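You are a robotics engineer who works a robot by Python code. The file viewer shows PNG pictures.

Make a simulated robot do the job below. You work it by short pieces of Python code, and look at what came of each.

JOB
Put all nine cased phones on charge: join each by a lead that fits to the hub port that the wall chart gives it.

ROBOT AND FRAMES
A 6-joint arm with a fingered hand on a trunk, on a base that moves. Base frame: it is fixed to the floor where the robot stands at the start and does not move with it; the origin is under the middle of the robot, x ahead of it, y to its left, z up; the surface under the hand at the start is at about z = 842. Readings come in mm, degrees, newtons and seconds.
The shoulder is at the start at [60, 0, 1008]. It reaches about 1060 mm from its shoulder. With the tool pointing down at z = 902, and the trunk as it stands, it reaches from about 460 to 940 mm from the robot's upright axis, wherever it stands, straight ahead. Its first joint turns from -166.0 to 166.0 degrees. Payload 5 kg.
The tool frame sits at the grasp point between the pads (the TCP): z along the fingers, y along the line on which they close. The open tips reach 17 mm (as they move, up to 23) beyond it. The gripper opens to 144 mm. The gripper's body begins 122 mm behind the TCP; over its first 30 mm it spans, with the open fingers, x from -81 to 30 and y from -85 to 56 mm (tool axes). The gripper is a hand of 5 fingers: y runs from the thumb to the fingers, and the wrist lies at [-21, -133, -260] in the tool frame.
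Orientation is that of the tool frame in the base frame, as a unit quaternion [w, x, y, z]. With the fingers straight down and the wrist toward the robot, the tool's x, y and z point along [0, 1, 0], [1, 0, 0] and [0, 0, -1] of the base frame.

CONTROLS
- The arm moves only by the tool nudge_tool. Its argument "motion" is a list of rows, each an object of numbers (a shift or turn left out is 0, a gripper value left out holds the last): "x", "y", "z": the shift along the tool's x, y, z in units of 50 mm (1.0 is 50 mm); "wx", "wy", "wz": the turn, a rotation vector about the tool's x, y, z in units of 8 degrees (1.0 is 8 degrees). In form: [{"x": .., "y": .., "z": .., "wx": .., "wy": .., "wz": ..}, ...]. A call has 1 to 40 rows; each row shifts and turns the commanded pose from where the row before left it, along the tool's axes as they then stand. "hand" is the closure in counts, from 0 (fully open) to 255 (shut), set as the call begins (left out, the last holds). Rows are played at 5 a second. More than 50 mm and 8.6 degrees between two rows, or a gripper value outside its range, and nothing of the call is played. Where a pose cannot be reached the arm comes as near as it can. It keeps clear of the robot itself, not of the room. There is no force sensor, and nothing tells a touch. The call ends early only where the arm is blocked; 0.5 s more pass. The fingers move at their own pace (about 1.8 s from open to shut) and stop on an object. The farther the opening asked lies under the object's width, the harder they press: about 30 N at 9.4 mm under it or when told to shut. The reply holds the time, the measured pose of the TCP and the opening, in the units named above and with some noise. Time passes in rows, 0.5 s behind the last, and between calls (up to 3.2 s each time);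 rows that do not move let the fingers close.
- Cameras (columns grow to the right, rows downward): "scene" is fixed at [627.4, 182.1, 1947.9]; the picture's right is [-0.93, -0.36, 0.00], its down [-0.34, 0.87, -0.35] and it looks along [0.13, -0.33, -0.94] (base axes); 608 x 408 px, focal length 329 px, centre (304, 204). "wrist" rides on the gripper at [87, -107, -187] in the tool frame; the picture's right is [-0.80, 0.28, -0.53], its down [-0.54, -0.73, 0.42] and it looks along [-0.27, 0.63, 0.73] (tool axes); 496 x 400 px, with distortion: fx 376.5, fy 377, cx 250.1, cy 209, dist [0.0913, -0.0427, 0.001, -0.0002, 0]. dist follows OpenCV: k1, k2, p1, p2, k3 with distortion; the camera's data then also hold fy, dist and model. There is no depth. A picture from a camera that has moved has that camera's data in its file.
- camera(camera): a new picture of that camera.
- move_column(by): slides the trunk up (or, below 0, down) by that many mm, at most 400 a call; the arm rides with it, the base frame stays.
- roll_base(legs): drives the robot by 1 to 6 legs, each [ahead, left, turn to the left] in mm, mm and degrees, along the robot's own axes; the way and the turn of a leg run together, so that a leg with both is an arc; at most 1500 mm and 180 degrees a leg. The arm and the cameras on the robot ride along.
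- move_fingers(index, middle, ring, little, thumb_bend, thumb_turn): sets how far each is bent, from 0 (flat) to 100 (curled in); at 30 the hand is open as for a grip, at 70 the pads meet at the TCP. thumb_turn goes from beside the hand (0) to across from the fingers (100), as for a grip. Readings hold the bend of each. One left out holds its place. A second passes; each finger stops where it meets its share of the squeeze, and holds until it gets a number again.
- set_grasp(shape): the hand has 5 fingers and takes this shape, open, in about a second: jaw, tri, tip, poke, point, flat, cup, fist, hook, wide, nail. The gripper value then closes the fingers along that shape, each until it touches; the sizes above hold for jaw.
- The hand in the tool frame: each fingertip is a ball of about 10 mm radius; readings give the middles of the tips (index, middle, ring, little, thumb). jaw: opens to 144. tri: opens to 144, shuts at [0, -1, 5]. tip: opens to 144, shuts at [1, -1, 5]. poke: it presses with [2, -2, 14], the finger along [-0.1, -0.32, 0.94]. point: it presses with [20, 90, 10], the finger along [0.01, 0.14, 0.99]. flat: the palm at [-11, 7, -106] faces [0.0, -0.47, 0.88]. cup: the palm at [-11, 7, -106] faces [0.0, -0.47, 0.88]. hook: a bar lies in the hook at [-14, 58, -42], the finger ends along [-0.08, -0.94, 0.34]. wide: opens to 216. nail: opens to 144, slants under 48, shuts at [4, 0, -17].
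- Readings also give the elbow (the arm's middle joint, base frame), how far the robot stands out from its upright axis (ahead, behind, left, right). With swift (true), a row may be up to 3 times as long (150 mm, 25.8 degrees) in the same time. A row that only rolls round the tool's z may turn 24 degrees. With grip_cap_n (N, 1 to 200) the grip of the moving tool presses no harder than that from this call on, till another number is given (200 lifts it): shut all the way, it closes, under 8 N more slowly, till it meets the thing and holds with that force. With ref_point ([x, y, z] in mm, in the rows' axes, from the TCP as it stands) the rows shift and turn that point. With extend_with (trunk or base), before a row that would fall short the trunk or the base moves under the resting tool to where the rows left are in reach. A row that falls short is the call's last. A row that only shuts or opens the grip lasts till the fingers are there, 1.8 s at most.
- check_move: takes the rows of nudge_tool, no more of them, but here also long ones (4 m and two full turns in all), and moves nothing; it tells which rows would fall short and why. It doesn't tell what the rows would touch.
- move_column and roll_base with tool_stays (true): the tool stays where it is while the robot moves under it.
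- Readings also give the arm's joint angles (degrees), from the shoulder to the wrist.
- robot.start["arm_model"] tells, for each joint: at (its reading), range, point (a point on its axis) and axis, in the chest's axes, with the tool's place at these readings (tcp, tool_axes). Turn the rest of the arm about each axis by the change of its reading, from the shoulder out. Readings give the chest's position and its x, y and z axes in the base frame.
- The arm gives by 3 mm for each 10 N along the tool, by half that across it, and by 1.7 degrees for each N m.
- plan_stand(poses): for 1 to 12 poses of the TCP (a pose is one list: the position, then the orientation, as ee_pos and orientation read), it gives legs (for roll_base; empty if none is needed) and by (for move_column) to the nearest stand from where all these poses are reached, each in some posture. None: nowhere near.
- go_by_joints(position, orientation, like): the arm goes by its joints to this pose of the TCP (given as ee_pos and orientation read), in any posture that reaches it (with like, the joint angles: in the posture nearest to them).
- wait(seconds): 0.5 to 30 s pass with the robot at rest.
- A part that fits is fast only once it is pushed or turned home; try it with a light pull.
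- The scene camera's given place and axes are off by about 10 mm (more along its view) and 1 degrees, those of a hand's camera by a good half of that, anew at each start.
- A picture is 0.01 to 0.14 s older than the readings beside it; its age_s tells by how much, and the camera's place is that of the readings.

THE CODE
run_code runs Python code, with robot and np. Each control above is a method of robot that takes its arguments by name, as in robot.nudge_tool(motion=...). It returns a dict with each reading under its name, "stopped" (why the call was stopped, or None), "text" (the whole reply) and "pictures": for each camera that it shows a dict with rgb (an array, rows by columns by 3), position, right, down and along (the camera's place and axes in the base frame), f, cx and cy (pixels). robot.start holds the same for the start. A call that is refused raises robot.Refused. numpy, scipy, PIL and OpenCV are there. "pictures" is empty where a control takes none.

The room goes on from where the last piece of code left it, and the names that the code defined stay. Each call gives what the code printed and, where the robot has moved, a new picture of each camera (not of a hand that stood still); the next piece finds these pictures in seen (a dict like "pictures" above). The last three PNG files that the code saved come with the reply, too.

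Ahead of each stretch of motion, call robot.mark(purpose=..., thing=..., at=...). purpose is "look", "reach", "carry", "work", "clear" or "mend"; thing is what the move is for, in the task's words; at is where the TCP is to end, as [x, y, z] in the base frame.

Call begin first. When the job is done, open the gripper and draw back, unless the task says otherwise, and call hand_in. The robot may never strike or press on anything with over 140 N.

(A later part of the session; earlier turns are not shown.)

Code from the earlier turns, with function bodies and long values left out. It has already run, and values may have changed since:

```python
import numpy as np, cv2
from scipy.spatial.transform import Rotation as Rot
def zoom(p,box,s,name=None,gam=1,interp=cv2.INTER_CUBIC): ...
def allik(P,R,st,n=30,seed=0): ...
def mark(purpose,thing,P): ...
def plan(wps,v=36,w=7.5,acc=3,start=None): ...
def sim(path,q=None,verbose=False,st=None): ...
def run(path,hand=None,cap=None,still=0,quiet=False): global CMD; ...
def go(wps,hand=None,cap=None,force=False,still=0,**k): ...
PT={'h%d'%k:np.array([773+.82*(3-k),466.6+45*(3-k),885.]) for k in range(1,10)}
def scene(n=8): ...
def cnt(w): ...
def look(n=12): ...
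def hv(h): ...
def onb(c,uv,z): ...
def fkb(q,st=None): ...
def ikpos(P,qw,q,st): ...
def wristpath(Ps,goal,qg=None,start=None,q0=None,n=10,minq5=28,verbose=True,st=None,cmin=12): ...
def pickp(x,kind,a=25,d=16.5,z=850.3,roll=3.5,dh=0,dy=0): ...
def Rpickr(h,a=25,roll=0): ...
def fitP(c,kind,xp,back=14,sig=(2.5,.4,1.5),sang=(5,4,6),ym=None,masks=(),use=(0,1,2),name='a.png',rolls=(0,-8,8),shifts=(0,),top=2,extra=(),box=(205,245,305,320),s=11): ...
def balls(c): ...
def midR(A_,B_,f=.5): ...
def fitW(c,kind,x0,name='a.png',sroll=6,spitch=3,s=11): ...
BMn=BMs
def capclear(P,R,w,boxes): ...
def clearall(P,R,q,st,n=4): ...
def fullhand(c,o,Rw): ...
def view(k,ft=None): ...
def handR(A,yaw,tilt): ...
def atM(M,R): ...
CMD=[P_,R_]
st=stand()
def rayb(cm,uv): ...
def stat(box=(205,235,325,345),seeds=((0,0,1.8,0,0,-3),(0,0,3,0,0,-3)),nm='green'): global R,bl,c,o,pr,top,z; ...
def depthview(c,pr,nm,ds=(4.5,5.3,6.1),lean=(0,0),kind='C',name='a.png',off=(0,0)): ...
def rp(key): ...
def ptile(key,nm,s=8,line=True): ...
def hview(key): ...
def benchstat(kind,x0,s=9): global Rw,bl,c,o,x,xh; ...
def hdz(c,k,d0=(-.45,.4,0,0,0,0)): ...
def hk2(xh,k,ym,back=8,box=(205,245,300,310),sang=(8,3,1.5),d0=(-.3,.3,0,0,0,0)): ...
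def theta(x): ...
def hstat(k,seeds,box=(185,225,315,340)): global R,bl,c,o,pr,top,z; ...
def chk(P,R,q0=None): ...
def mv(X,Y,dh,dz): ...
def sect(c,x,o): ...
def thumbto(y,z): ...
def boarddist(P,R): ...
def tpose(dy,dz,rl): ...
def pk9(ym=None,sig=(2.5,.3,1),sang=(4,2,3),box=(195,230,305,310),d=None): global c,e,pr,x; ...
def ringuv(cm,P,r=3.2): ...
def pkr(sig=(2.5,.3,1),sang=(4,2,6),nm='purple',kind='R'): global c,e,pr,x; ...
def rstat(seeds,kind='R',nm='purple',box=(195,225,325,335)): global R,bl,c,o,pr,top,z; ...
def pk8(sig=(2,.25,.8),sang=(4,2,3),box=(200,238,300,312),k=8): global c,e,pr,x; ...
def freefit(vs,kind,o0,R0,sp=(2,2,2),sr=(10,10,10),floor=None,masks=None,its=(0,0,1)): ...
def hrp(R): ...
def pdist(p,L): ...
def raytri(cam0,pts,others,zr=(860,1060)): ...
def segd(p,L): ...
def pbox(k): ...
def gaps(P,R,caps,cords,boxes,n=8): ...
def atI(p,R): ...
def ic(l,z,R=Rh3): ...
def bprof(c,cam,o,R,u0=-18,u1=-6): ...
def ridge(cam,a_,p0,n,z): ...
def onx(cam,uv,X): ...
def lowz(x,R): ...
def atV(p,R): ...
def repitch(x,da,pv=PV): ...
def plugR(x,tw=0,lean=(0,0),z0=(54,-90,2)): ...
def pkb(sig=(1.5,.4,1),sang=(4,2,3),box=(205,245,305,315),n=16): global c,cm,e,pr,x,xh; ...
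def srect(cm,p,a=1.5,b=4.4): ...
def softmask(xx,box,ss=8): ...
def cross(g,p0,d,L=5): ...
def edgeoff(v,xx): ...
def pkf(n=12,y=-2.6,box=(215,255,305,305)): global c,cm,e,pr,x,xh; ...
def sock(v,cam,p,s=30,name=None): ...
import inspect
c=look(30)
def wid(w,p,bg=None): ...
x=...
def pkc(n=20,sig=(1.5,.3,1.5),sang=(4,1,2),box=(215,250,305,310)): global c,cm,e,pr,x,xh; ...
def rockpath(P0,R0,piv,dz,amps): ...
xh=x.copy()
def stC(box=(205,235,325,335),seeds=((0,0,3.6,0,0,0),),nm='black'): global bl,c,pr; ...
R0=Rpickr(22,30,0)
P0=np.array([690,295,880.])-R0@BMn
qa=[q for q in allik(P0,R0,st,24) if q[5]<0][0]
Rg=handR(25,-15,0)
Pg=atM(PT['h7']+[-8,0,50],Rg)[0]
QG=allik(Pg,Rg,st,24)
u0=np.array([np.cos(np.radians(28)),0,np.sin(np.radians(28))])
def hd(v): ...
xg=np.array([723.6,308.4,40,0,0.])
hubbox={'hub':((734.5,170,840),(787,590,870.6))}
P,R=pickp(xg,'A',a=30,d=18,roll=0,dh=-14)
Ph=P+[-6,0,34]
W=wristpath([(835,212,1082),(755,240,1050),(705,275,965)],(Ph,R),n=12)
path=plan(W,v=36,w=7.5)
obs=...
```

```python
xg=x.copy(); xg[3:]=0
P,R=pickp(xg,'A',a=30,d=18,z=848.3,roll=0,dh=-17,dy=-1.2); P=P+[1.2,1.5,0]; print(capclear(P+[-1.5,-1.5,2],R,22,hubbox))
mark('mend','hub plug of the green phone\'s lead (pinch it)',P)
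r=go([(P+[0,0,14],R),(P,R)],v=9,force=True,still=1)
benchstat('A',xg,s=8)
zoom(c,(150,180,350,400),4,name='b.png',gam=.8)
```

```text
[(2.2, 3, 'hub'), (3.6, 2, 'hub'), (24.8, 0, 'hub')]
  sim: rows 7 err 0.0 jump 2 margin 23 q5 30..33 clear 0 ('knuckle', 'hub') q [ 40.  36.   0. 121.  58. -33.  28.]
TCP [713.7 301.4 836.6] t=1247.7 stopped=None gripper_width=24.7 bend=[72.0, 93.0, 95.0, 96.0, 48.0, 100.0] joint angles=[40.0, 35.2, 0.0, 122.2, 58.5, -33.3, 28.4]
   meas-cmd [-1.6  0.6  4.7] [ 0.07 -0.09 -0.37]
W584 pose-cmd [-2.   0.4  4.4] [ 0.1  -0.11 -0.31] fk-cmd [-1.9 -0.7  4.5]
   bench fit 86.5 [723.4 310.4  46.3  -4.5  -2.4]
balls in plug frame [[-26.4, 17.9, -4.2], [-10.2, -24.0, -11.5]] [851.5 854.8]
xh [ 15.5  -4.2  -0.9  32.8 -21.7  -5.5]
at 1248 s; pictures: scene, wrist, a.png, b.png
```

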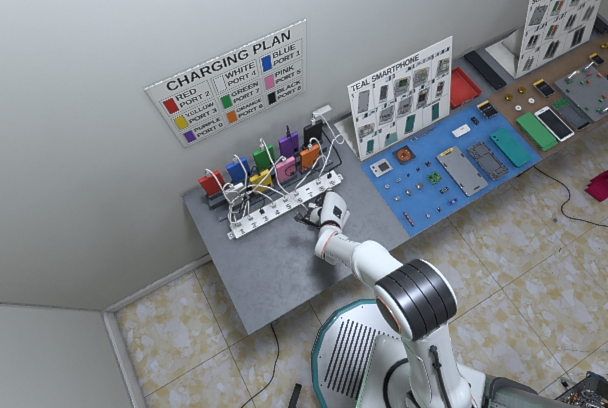

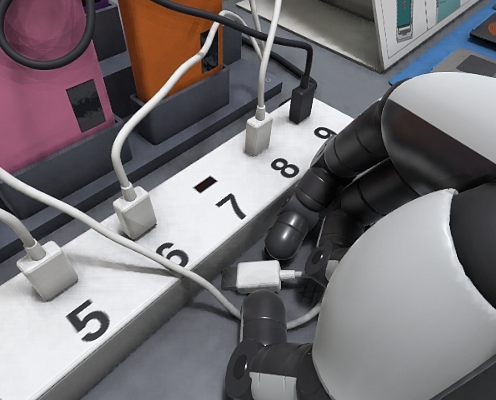

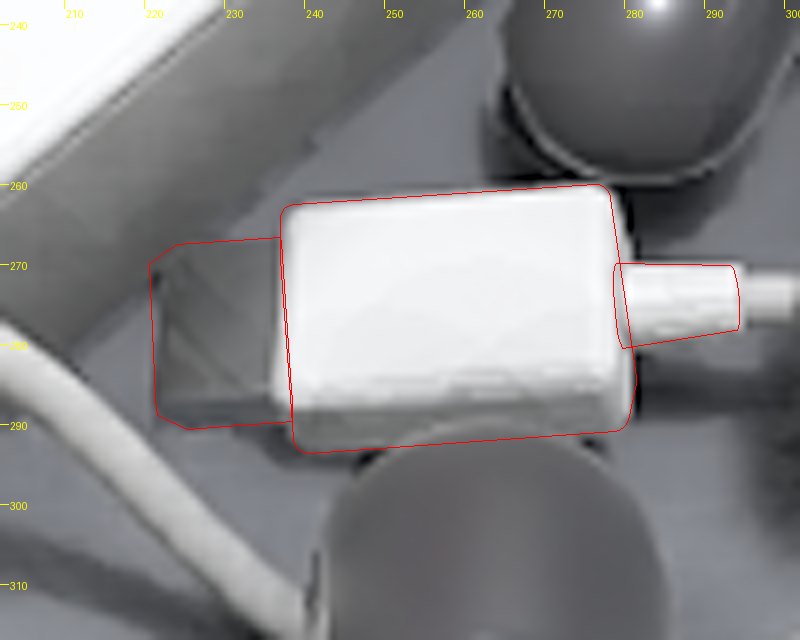

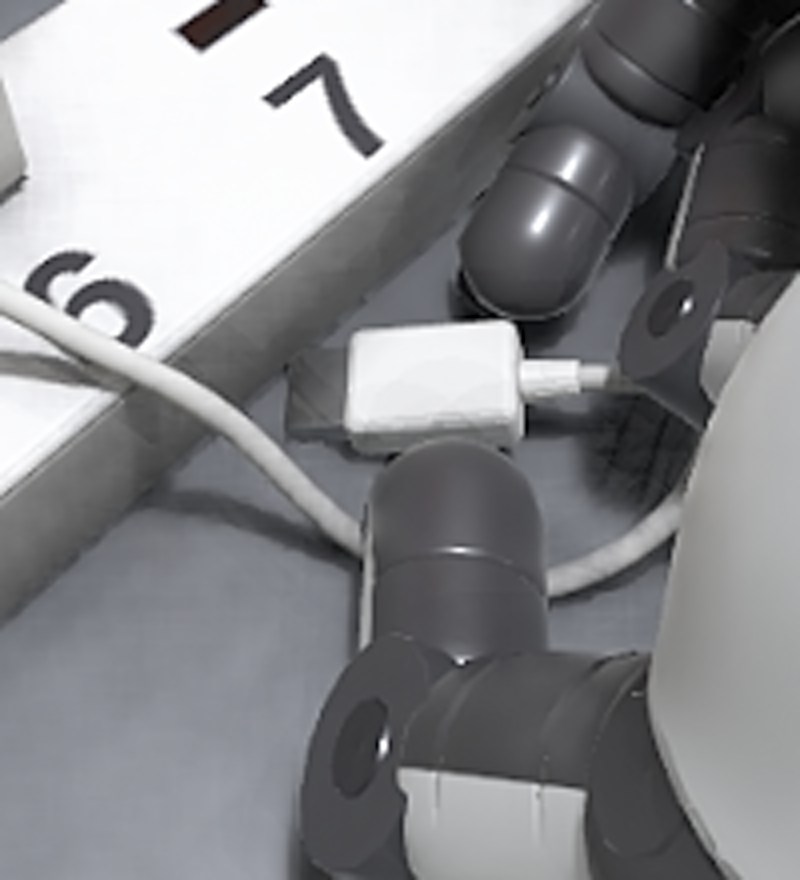

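```python
xg=x.copy(); xg[3:]=0
r=run([],hand=cnt(14),cap=5,still=4)
benchstat('A',xg+[-1,-3,-8,0,0],s=8)
zoom(c,(150,180,350,400),4,name='b.png',gam=.8)
```

```text
TCP [714.7 301.6 835.7] t=1249.6 stopped=None gripper_width=15.3 bend=[73.0, 99.0, 100.0, 100.0, 51.0, 100.0] joint angles=[40.1, 35.2, 0.0, 122.0, 58.4, -32.9, 28.0]
   meas-cmd [-0.6  0.8  3.8] [ 0.14 -0.05 -0.23]
W585 pose-cmd [-0.9  0.8  4.2] [ 0.13 -0.04 -0.17] fk-cmd [-0.9 -0.6  4.7]
   bench fit 31.4 [720.3 306.8  39.   -3.6   1.7]
balls in plug frame [[-16.0, 14.5, -7.3], [-9.0, -17.6, -10.4]] [853.2 854.4]
xh [ 11.3  -2.2  -4.3  28.3 -14.3  -3.3]
at 1250 s; pictures: scene, wrist, a.png, b.png
```

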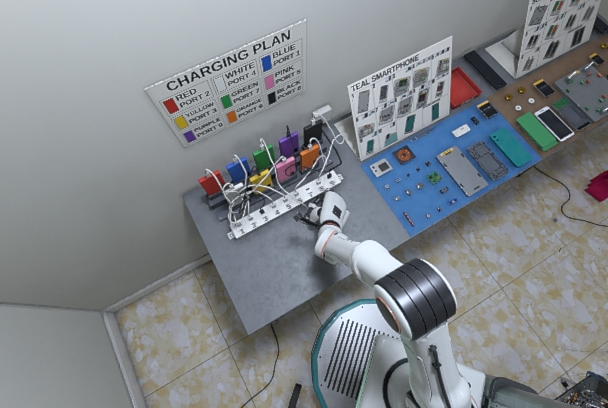

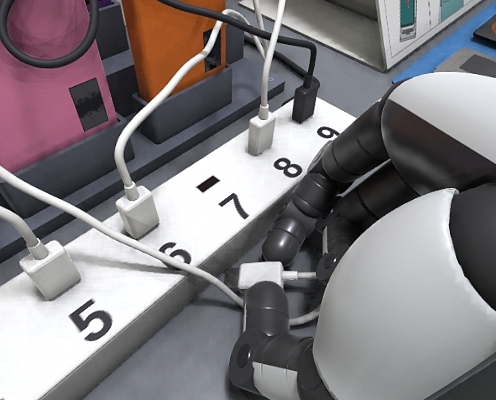

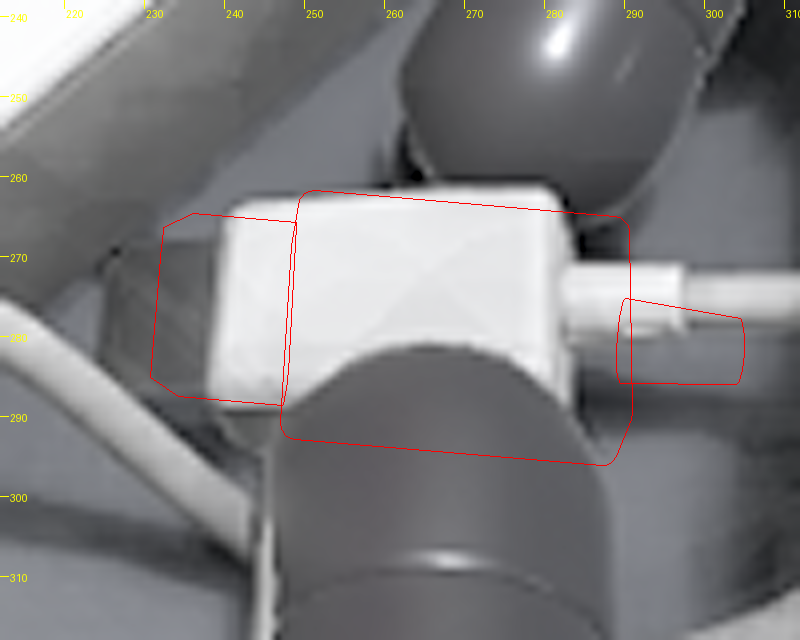

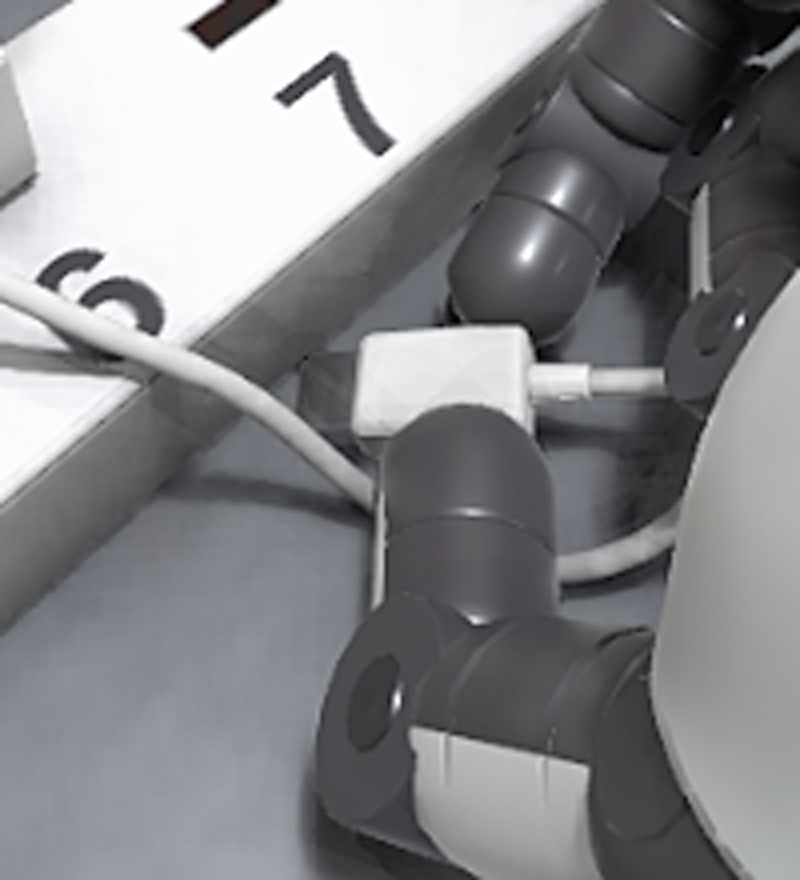

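```python
P0=CMD[0].copy(); R0=CMD[1].copy()
r=run([(P0+d,R0) for d in np.array([[-2,0,.3],[-5,-.5,.5],[-8,-1,.5],[-10,-1.5,.5]])],hand=255,cap=11,still=3)
benchstat('A',np.array([716,305,33,0,0.]),s=8)
zoom(c,(150,180,350,400),4,name='b.png',gam=.8)
```

```text
TCP [703.6 299.7 836.9] t=1251.1 stopped=None gripper_width=12.0 bend=[74.0, 100.0, 100.0, 100.0, 52.0, 100.0] joint angles=[40.4, 34.3, 0.0, 123.7, 56.9, -33.5, 29.7]
   meas-cmd [-1.7  0.3  4.5] [ 0.11 -0.07 -0.12]
W586 pose-cmd [-0.4  0.3  4.2] [ 0.16  0.03 -0.06] fk-cmd [ 0.1 -1.1  5.5]
   bench fit 50.2 [715.7 307.   34.3  -0.1  -3.6]
balls in plug frame [[-20.4, 14.1, -7.1], [-16.1, -16.4, -9.1]] [852.7 854.4]
xh [15.1 -2.2 -0.2 33.7 -9.5 -0.9]
at 1251 s; pictures: scene, wrist, a.png, b.png
```

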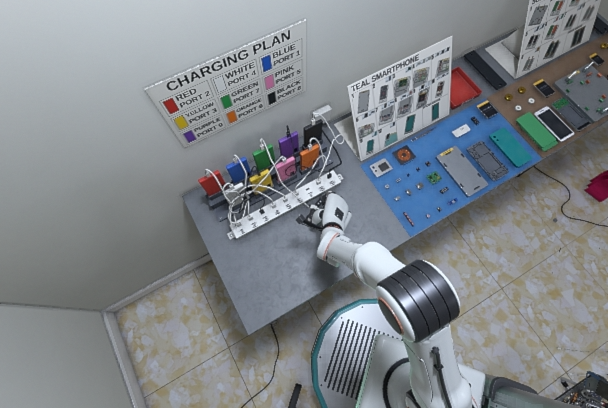

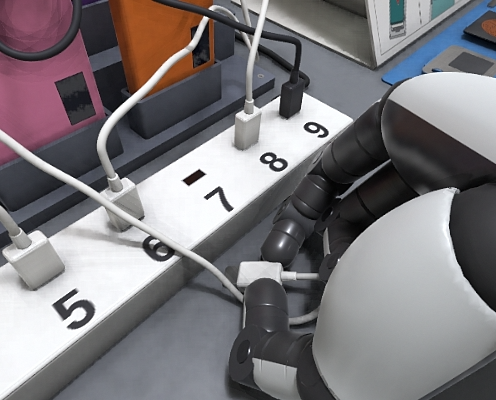

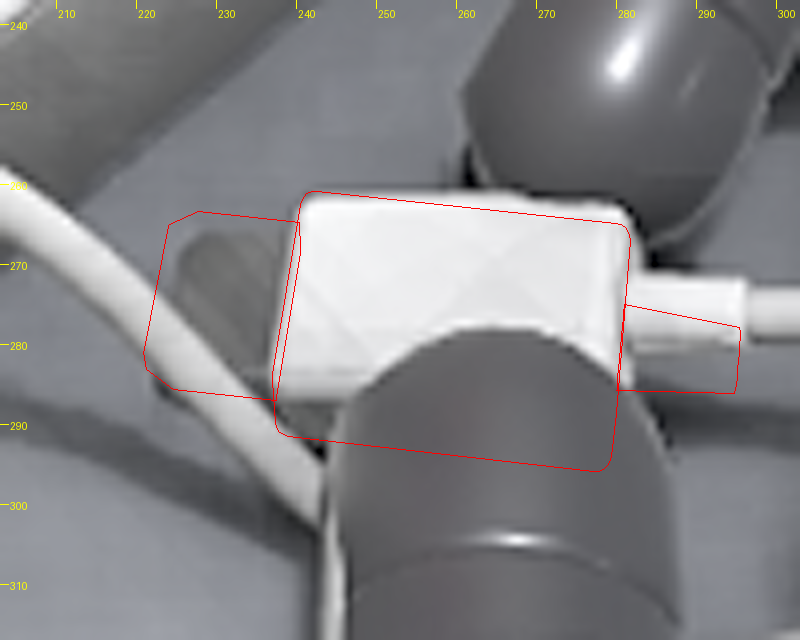

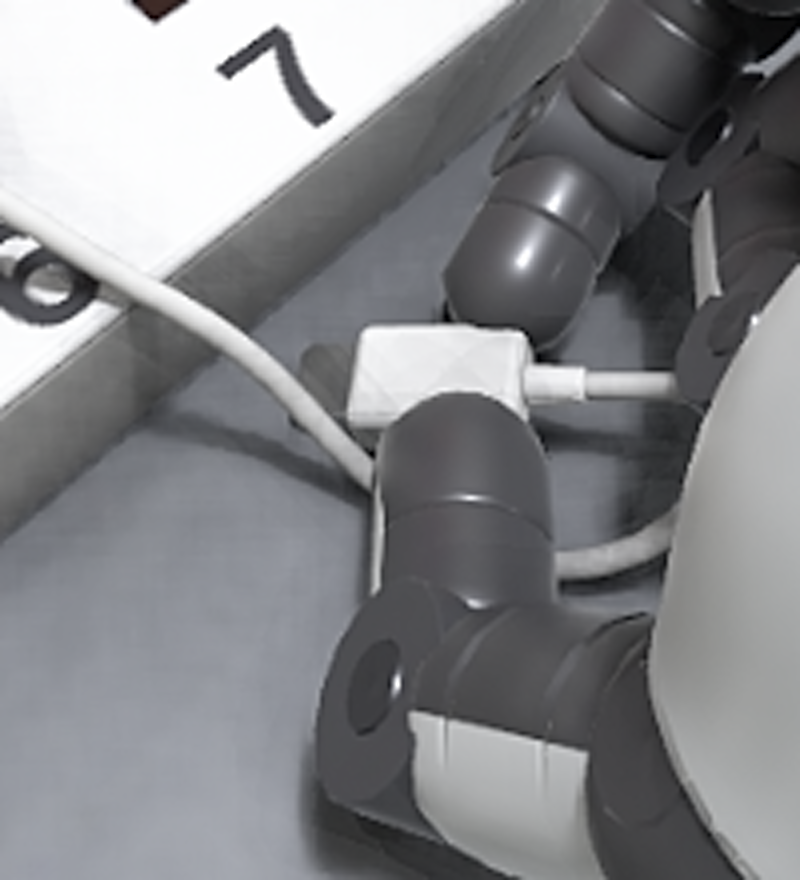

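```python
M0=CMD[0]+CMD[1]@BMn; print(M0)
R1=Rpickr(9,30,0); R0=CMD[1].copy()
wp=[atM(M0+[-1,-1,6],R0),atM(M0+[-8,-15,7],midR(R0,R1,.5)),atM(M0+[-15,-29,6],R1),atM(M0+[-16,-30,1],R1)]
mark('mend','hub plug of the green phone\'s lead (shift it clear for a square pinch)',wp[-1][0])
r=go(wp,v=8,w=4,force=True,still=1)
M1=CMD[0]+CMD[1]@BMn
benchstat('A',np.r_[M1[:2]+hv(23)[:2]*17.5,23,0,0.],s=8)
zoom(c,(150,180,350,400),4,name='b.png',gam=.8)
```

```text
[699.78 298.54 848.8 ]
  sim: rows 8 err 0.0 jump 6 margin 24 q5 34..40 clear 4 ('curl2', 'table') q [ 38.  36.   0. 122.  82. -40.  24.]
TCP [689.  267.2 835.7] t=1253.2 stopped=None gripper_width=11.5 bend=[73.0, 100.0, 100.0, 100.0, 52.0, 100.0] joint angles=[37.9, 35.0, 0.0, 122.5, 82.0, -40.3, 24.3]
   meas-cmd [-0.3 -0.6  2.3] [ 0.1  -0.05 -0.07]
W587 pose-cmd [-0.3 -0.6  2.8] [ 0.06 -0.11 -0.09] fk-cmd [-0.3 -1.2  3.6]
   bench fit 59.2 [700.6 272.9  23.2   0.3  -9. ]
balls in plug frame [[-21.7, 13.9, -5.0], [-15.6, -17.3, -7.2]] [852.4 853.8]
xh [ 14.7  -3.8  -0.7  39.5 -14.1  -2.1]
at 1253 s; pictures: scene, wrist, a.png, b.png
```

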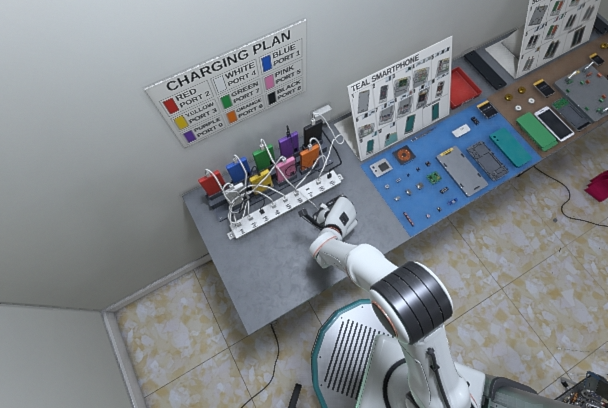

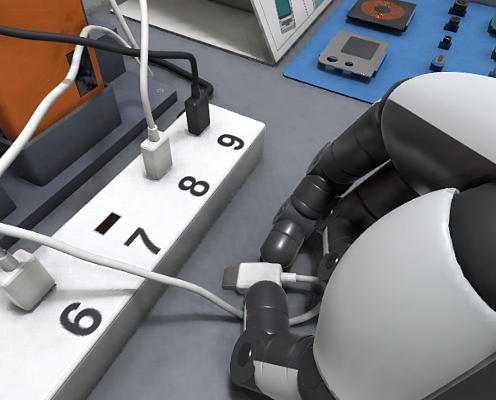

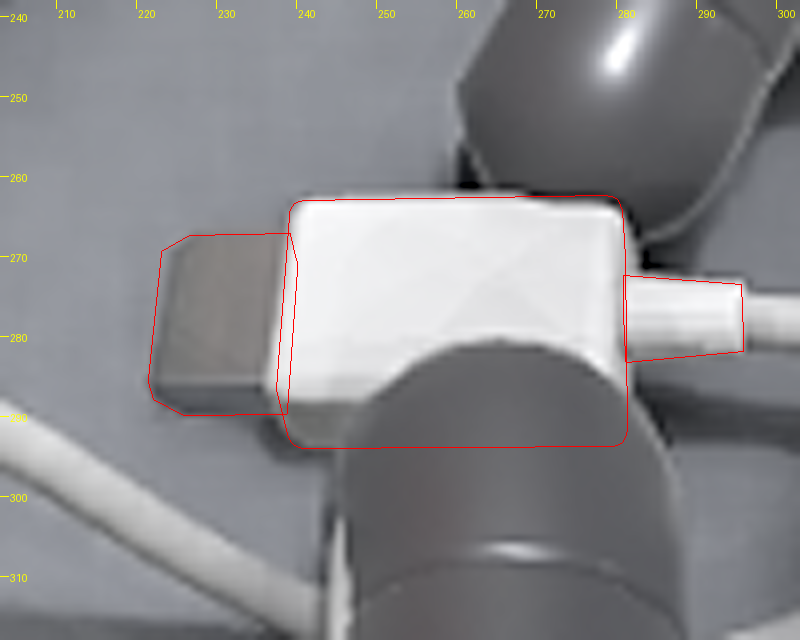

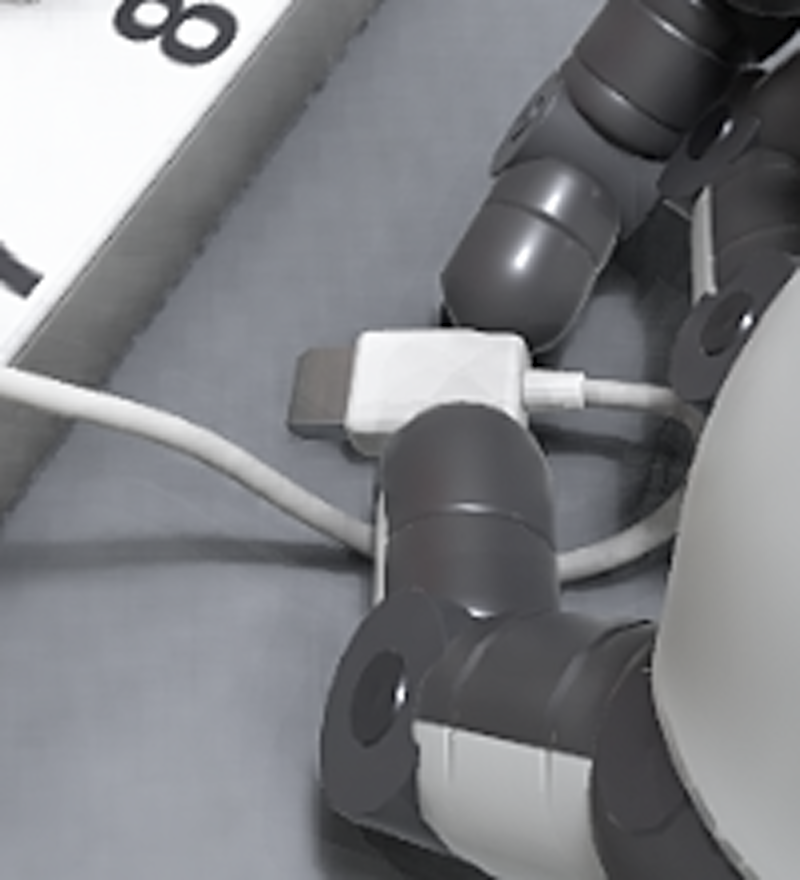

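```python
xg=x.copy(); xg[3:]=0
r=run([(CMD[0]+[0,0,-1.5],CMD[1]),(CMD[0]+[0,0,-3],CMD[1])],quiet=True)
r=run([],hand=cnt(25),cap=13,still=3,quiet=True)
P,R=pickp(xg,'A',a=29,d=17,z=847.3,roll=0,dh=0,dy=-1.5)
r=go([(P,R)],v=4,w=5,force=True,still=1)
benchstat('A',xg,s=8)
zoom(c,(150,180,350,400),4,name='b.png',gam=.8)
```

```text
TCP [688.6 268.5 835.6] t=1254.1 gripper_width=11.6
   meas-cmd [-0.7  0.7  5.2] [ 0.14 -0.15 -0.06]
TCP [688.8 267.5 835.9] t=1255.8 gripper_width=27.6
   meas-cmd [-0.5 -0.3  5.5] [ 0.14 -0.15 -0.06]
  sim: rows 5 err 0.0 jump 9 margin 22 q5 34..40 clear 1 ('curl2', 'table') q [ 44.  34.   0. 125.  55. -34.  30.]
TCP [689.  269.1 836.2] t=1257.6 stopped=None gripper_width=24.9 bend=[72.0, 93.0, 95.0, 96.0, 48.0, 100.0] joint angles=[43.6, 33.4, 0.0, 125.4, 55.3, -33.4, 29.7]
   meas-cmd [-0.1 -0.2  5.4] [-0.01  0.03 -0.11]
W588 pose-cmd [-0.2 -0.4  5.1] [ 0.04  0.01 -0.09] fk-cmd [ 0.5 -1.3  5.7]
   bench fit 41.4 [699.7 274.7  25.   -7.   -0.3]
balls in plug frame [[-17.5, 22.8, -3.9], [-16.5, -21.9, -11.7]] [851.9 854.2]
xh [15.1 -1.  -2.2 29.3 -1.9 -7. ]
at 1258 s; pictures: scene, wrist, a.png, b.png
```

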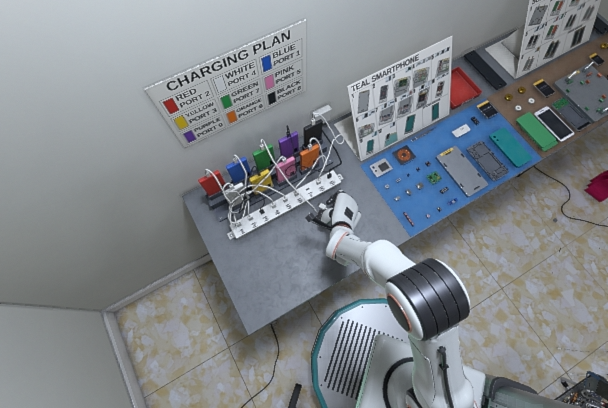

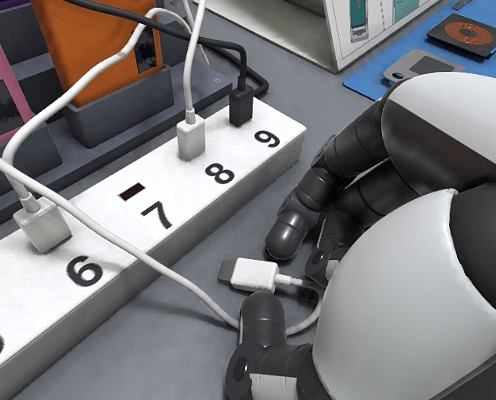

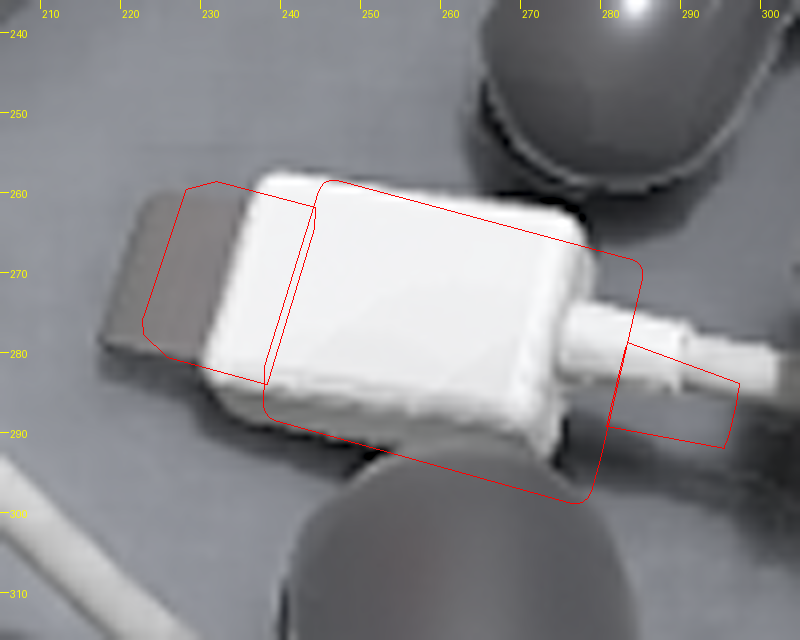

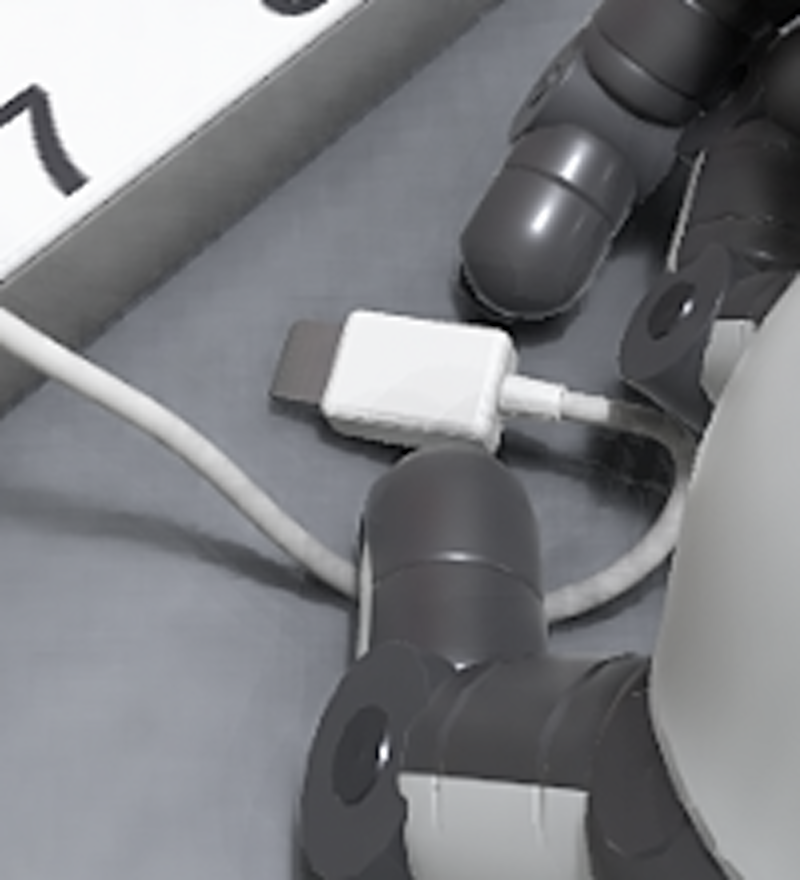

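```python
for sd in ([703.5,276.5,29,0,4],[703,276,27,4,0]):
    x,(o,Rw)=fitW(c,'A',sd,s=8,spitch=6)
    bl=balls(c)@c['pr'][1].T+c['pr'][0]; print([(Rw.T@(b-o)).round(1).tolist() for b in bl],fullhand(c,o,Rw).round(1))
```

```text
bench fit 88.7 [702.6 277.1  28.6  -8.3  -7.9]
[[-23.2, 22.0, -0.5], [-19.8, -22.2, -9.8]] [18.2 -2.  -0.4 37.  -5.4 -9. ]
   bench fit 94.7 [702.2 276.8  24.3  -8.1 -15. ]
[[-21.5, 23.2, 1.9], [-21.7, -21.2, -6.9]] [17.8 -2.  -0.5 44.  -1.1 -8.5]
at 1258 s; pictures: a.png
```

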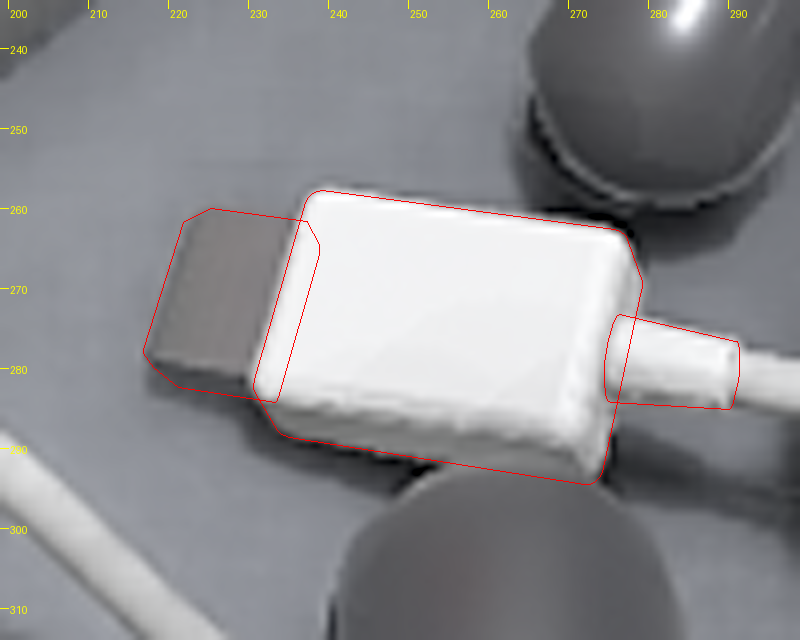

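```python
xg=x.copy()
P0=CMD[0].copy(); R0=CMD[1].copy(); f_=hv(24)
r=run([(P0+f_*1.5+[0,0,1.5],R0),(P0+f_*3.2+[0,0,2],R0),(P0+f_*4+[0,0,1],R0)],hand=cnt(19),cap=6,still=2)
def bst(seeds,kind='A',s=8):
    global c,x,o,Rw,bl,xh
    c=look(12); best=None
    import io,contextlib
    for sd in seeds:
        buf=io.StringIO()
        with contextlib.redirect_stdout(buf): xx,_=fitW(c,kind,sd,name=None,spitch=8)
        sc=float(buf.getvalue().split()[2])
        if best is None or sc>best[0]: best=(sc,xx)
    x,(o,Rw)=fitW(c,kind,best[1],s=s,spitch=8)
    bl=balls(c)@c['pr'][1].T+c['pr'][0]; print('balls in plug frame',[(Rw.T@(b-o)).round(1).tolist() for b in bl],bl[:,2].round(1)); xh=fullhand(c,o,Rw); print('xh',xh.round(1))
bst([xg,xg+[3,1,0,0,0],xg+[0,0,0,8,12],xg+[3,0,0,8,12]])
zoom(c,(150,180,350,400),4,name='b.png',gam=.8)
```

```text
TCP [691.1 270.5 835.2] t=1259.1 stopped=None gripper_width=16.0 bend=[73.0, 96.0, 98.0, 99.0, 51.0, 100.0] joint angles=[43.4, 33.7, 0.0, 125.0, 55.6, -33.2, 29.3]
   meas-cmd [-1.7 -0.5  3.4] [-0.03  0.02 -0.  ]
W589 pose-cmd [-1.3 -1.1  3.7] [ 0.03 -0.    0.03] fk-cmd [-1.3 -1.   3.4]
   bench fit 72.9 [702.7 272.9  18.4  -5.5 -21.7]
balls in plug frame [[-15.8, 16.9, 0.8], [-20.6, -18.3, -3.4]] [852.1 854.5]
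xh [14.9  1.7 -3.1 50.8  4.5 -3.8]
at 1259 s; pictures: scene, wrist, a.png, b.png
```

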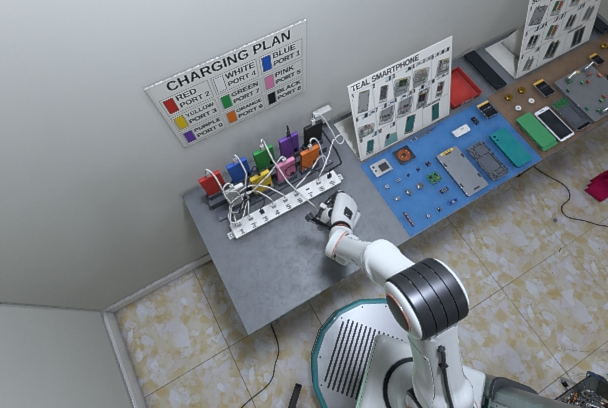

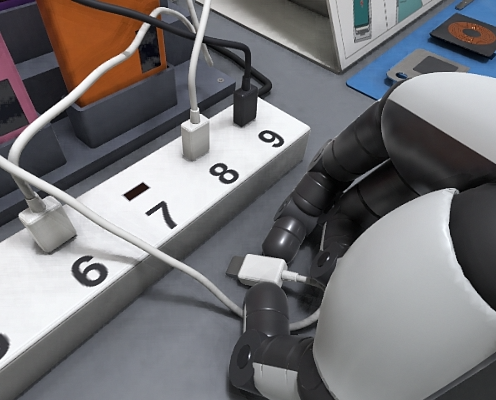

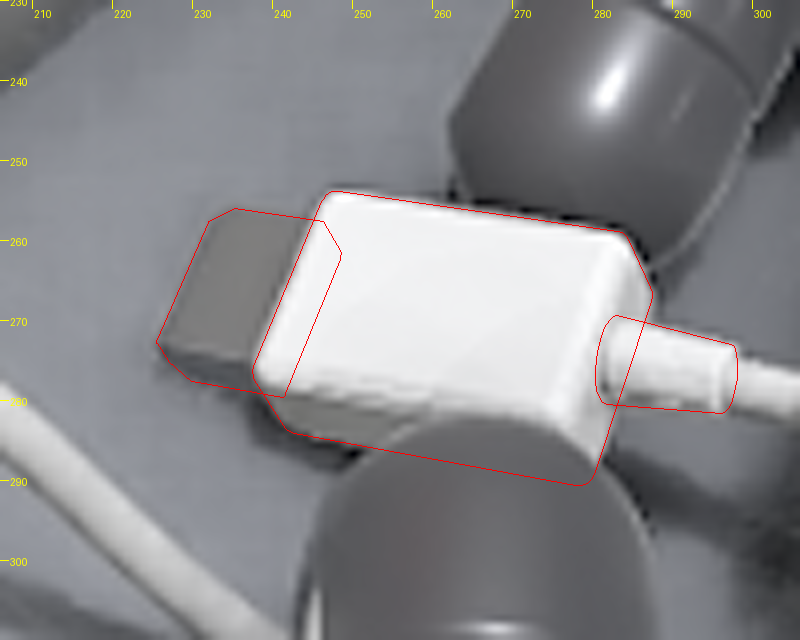

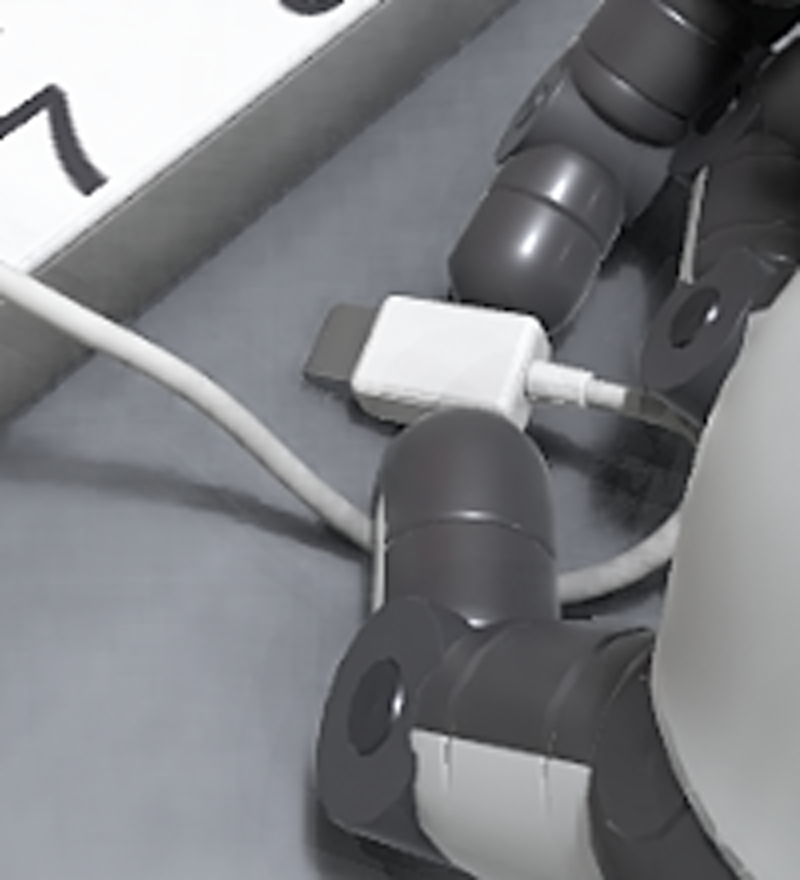

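```python
xg=x.copy()
r=run([],hand=255,cap=13,still=3)
P0=CMD[0].copy(); R0=CMD[1].copy()
mark('mend','hub plug of the green phone\'s lead (lift it)',P0+[0,0,26])
r=run([(P0+[0,0,z],R0) for z in (4,10,18,26)],still=1)
c=look(14); print(balls(c).round(1))
x=fitP(c,'A',xh+[0,-1.5,0,0,0,0],back=16,sig=(2,.8,2),sang=(6,4,6),rolls=(0,-8,8),name='a.png',box=(205,240,315,320),s=10,top=3)
zoom(c,(205,240,315,320),10,name='b.png',gam=1)
```

```text
TCP [691.2 270.9 835. ] t=1260.3 stopped=None gripper_width=11.0 bend=[74.0, 100.0, 100.0, 100.0, 53.0, 100.0] joint angles=[43.4, 33.7, 0.0, 125.0, 55.8, -33.3, 29.2]
   meas-cmd [-1.6 -0.1  3.2] [-0.01  0.03 -0.11]
TCP [691.9 269.9 862.2] t=1261.8 stopped=None gripper_width=11.0 bend=[74.0, 100.0, 100.0, 100.0, 53.0, 100.0] joint angles=[43.4, 29.8, 0.0, 125.8, 59.5, -31.0, 23.6]
   meas-cmd [-0.8 -1.1  4.4] [-0.1  -0.02 -0.14]
W590 pose-cmd [ 0.2 -0.8  3.7] [-0.04 -0.01 -0.06] fk-cmd [-0.5 -1.6  3.2]
[[  4.6  15.3 -16.2]
 [  4.  -15.6 -18.5]]
   fit 71.2 [16.5 -0.9 -2.6 51.1 -1.6 -2.3] tip [22.3 -1.2  4.6]
   fit 70.0 [16.5 -0.9 -2.5 50.9 -0.6 -3.6] tip [22.3 -1.   4.6]
   fit 69.9 [16.6 -1.1 -2.8 51.4 -1.3 -2.7] tip [22.3 -1.3  4.3]
at 1262 s; pictures: scene, wrist, a.png, b.png
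```

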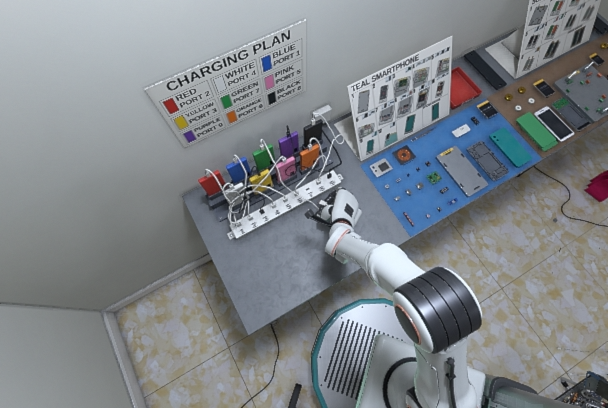

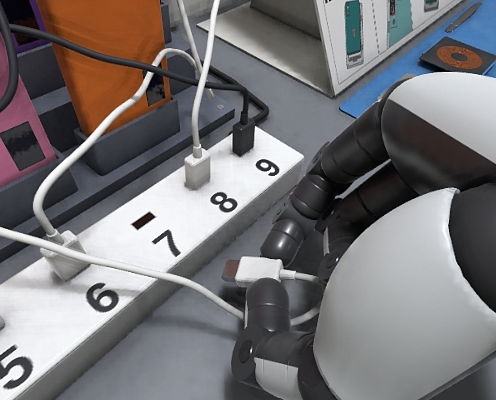

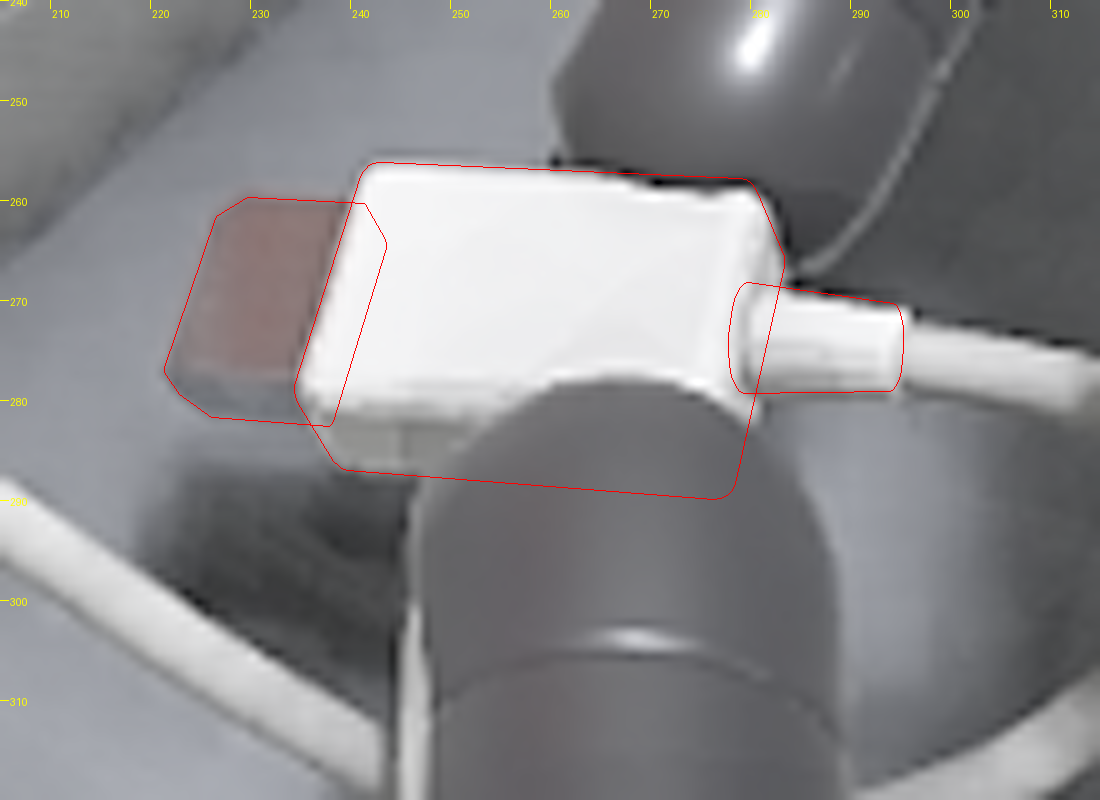

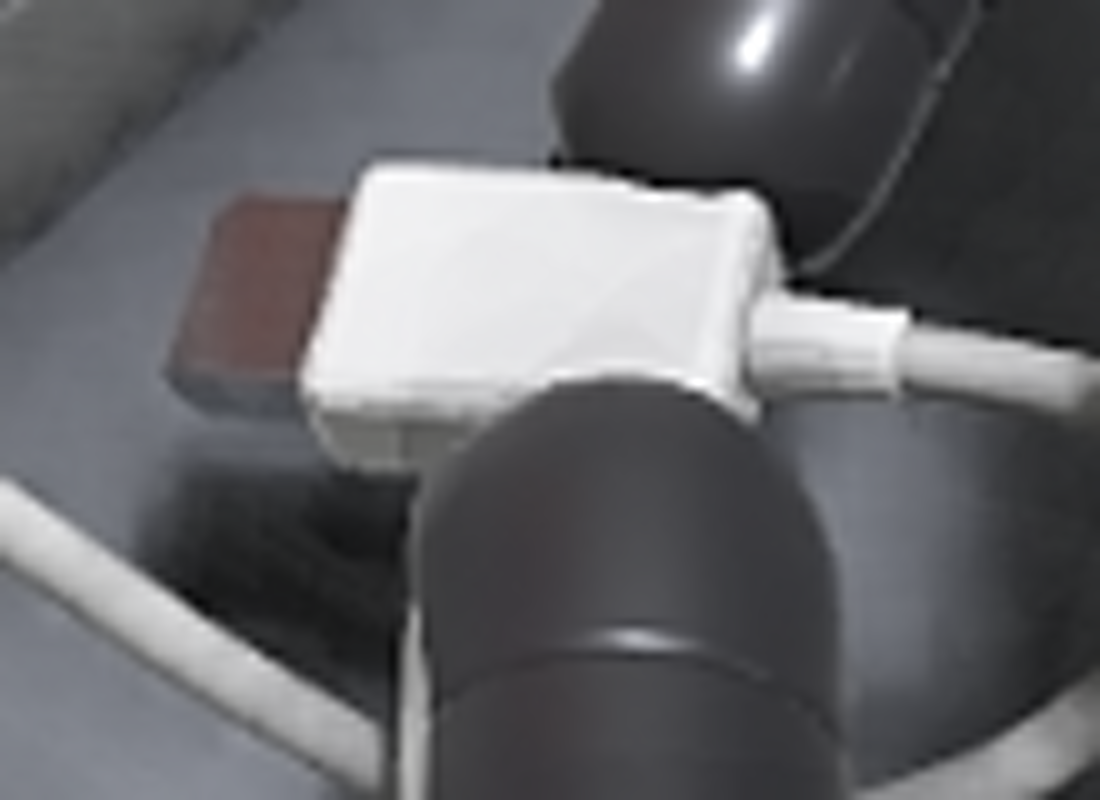

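```python
xh=np.array([16.5,-.9,-2.6,51.1,-1.3,-2.7])
s_=scene(10)
zoom(s_,(270,130,350,215),12,name='a.png',gam=.8)
zoom(view('W583'),(0,0,330,300),3.3,name='b.png',gam=.8)
zoom(c,(0,0,330,300),3.3,name='c.png',gam=.8)
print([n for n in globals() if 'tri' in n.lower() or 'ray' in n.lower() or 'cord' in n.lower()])
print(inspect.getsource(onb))
```

```text
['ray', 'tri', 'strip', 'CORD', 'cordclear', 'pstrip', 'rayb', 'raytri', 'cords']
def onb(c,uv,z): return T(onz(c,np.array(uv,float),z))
at 1262 s; pictures: a.png, b.png, c.png
```

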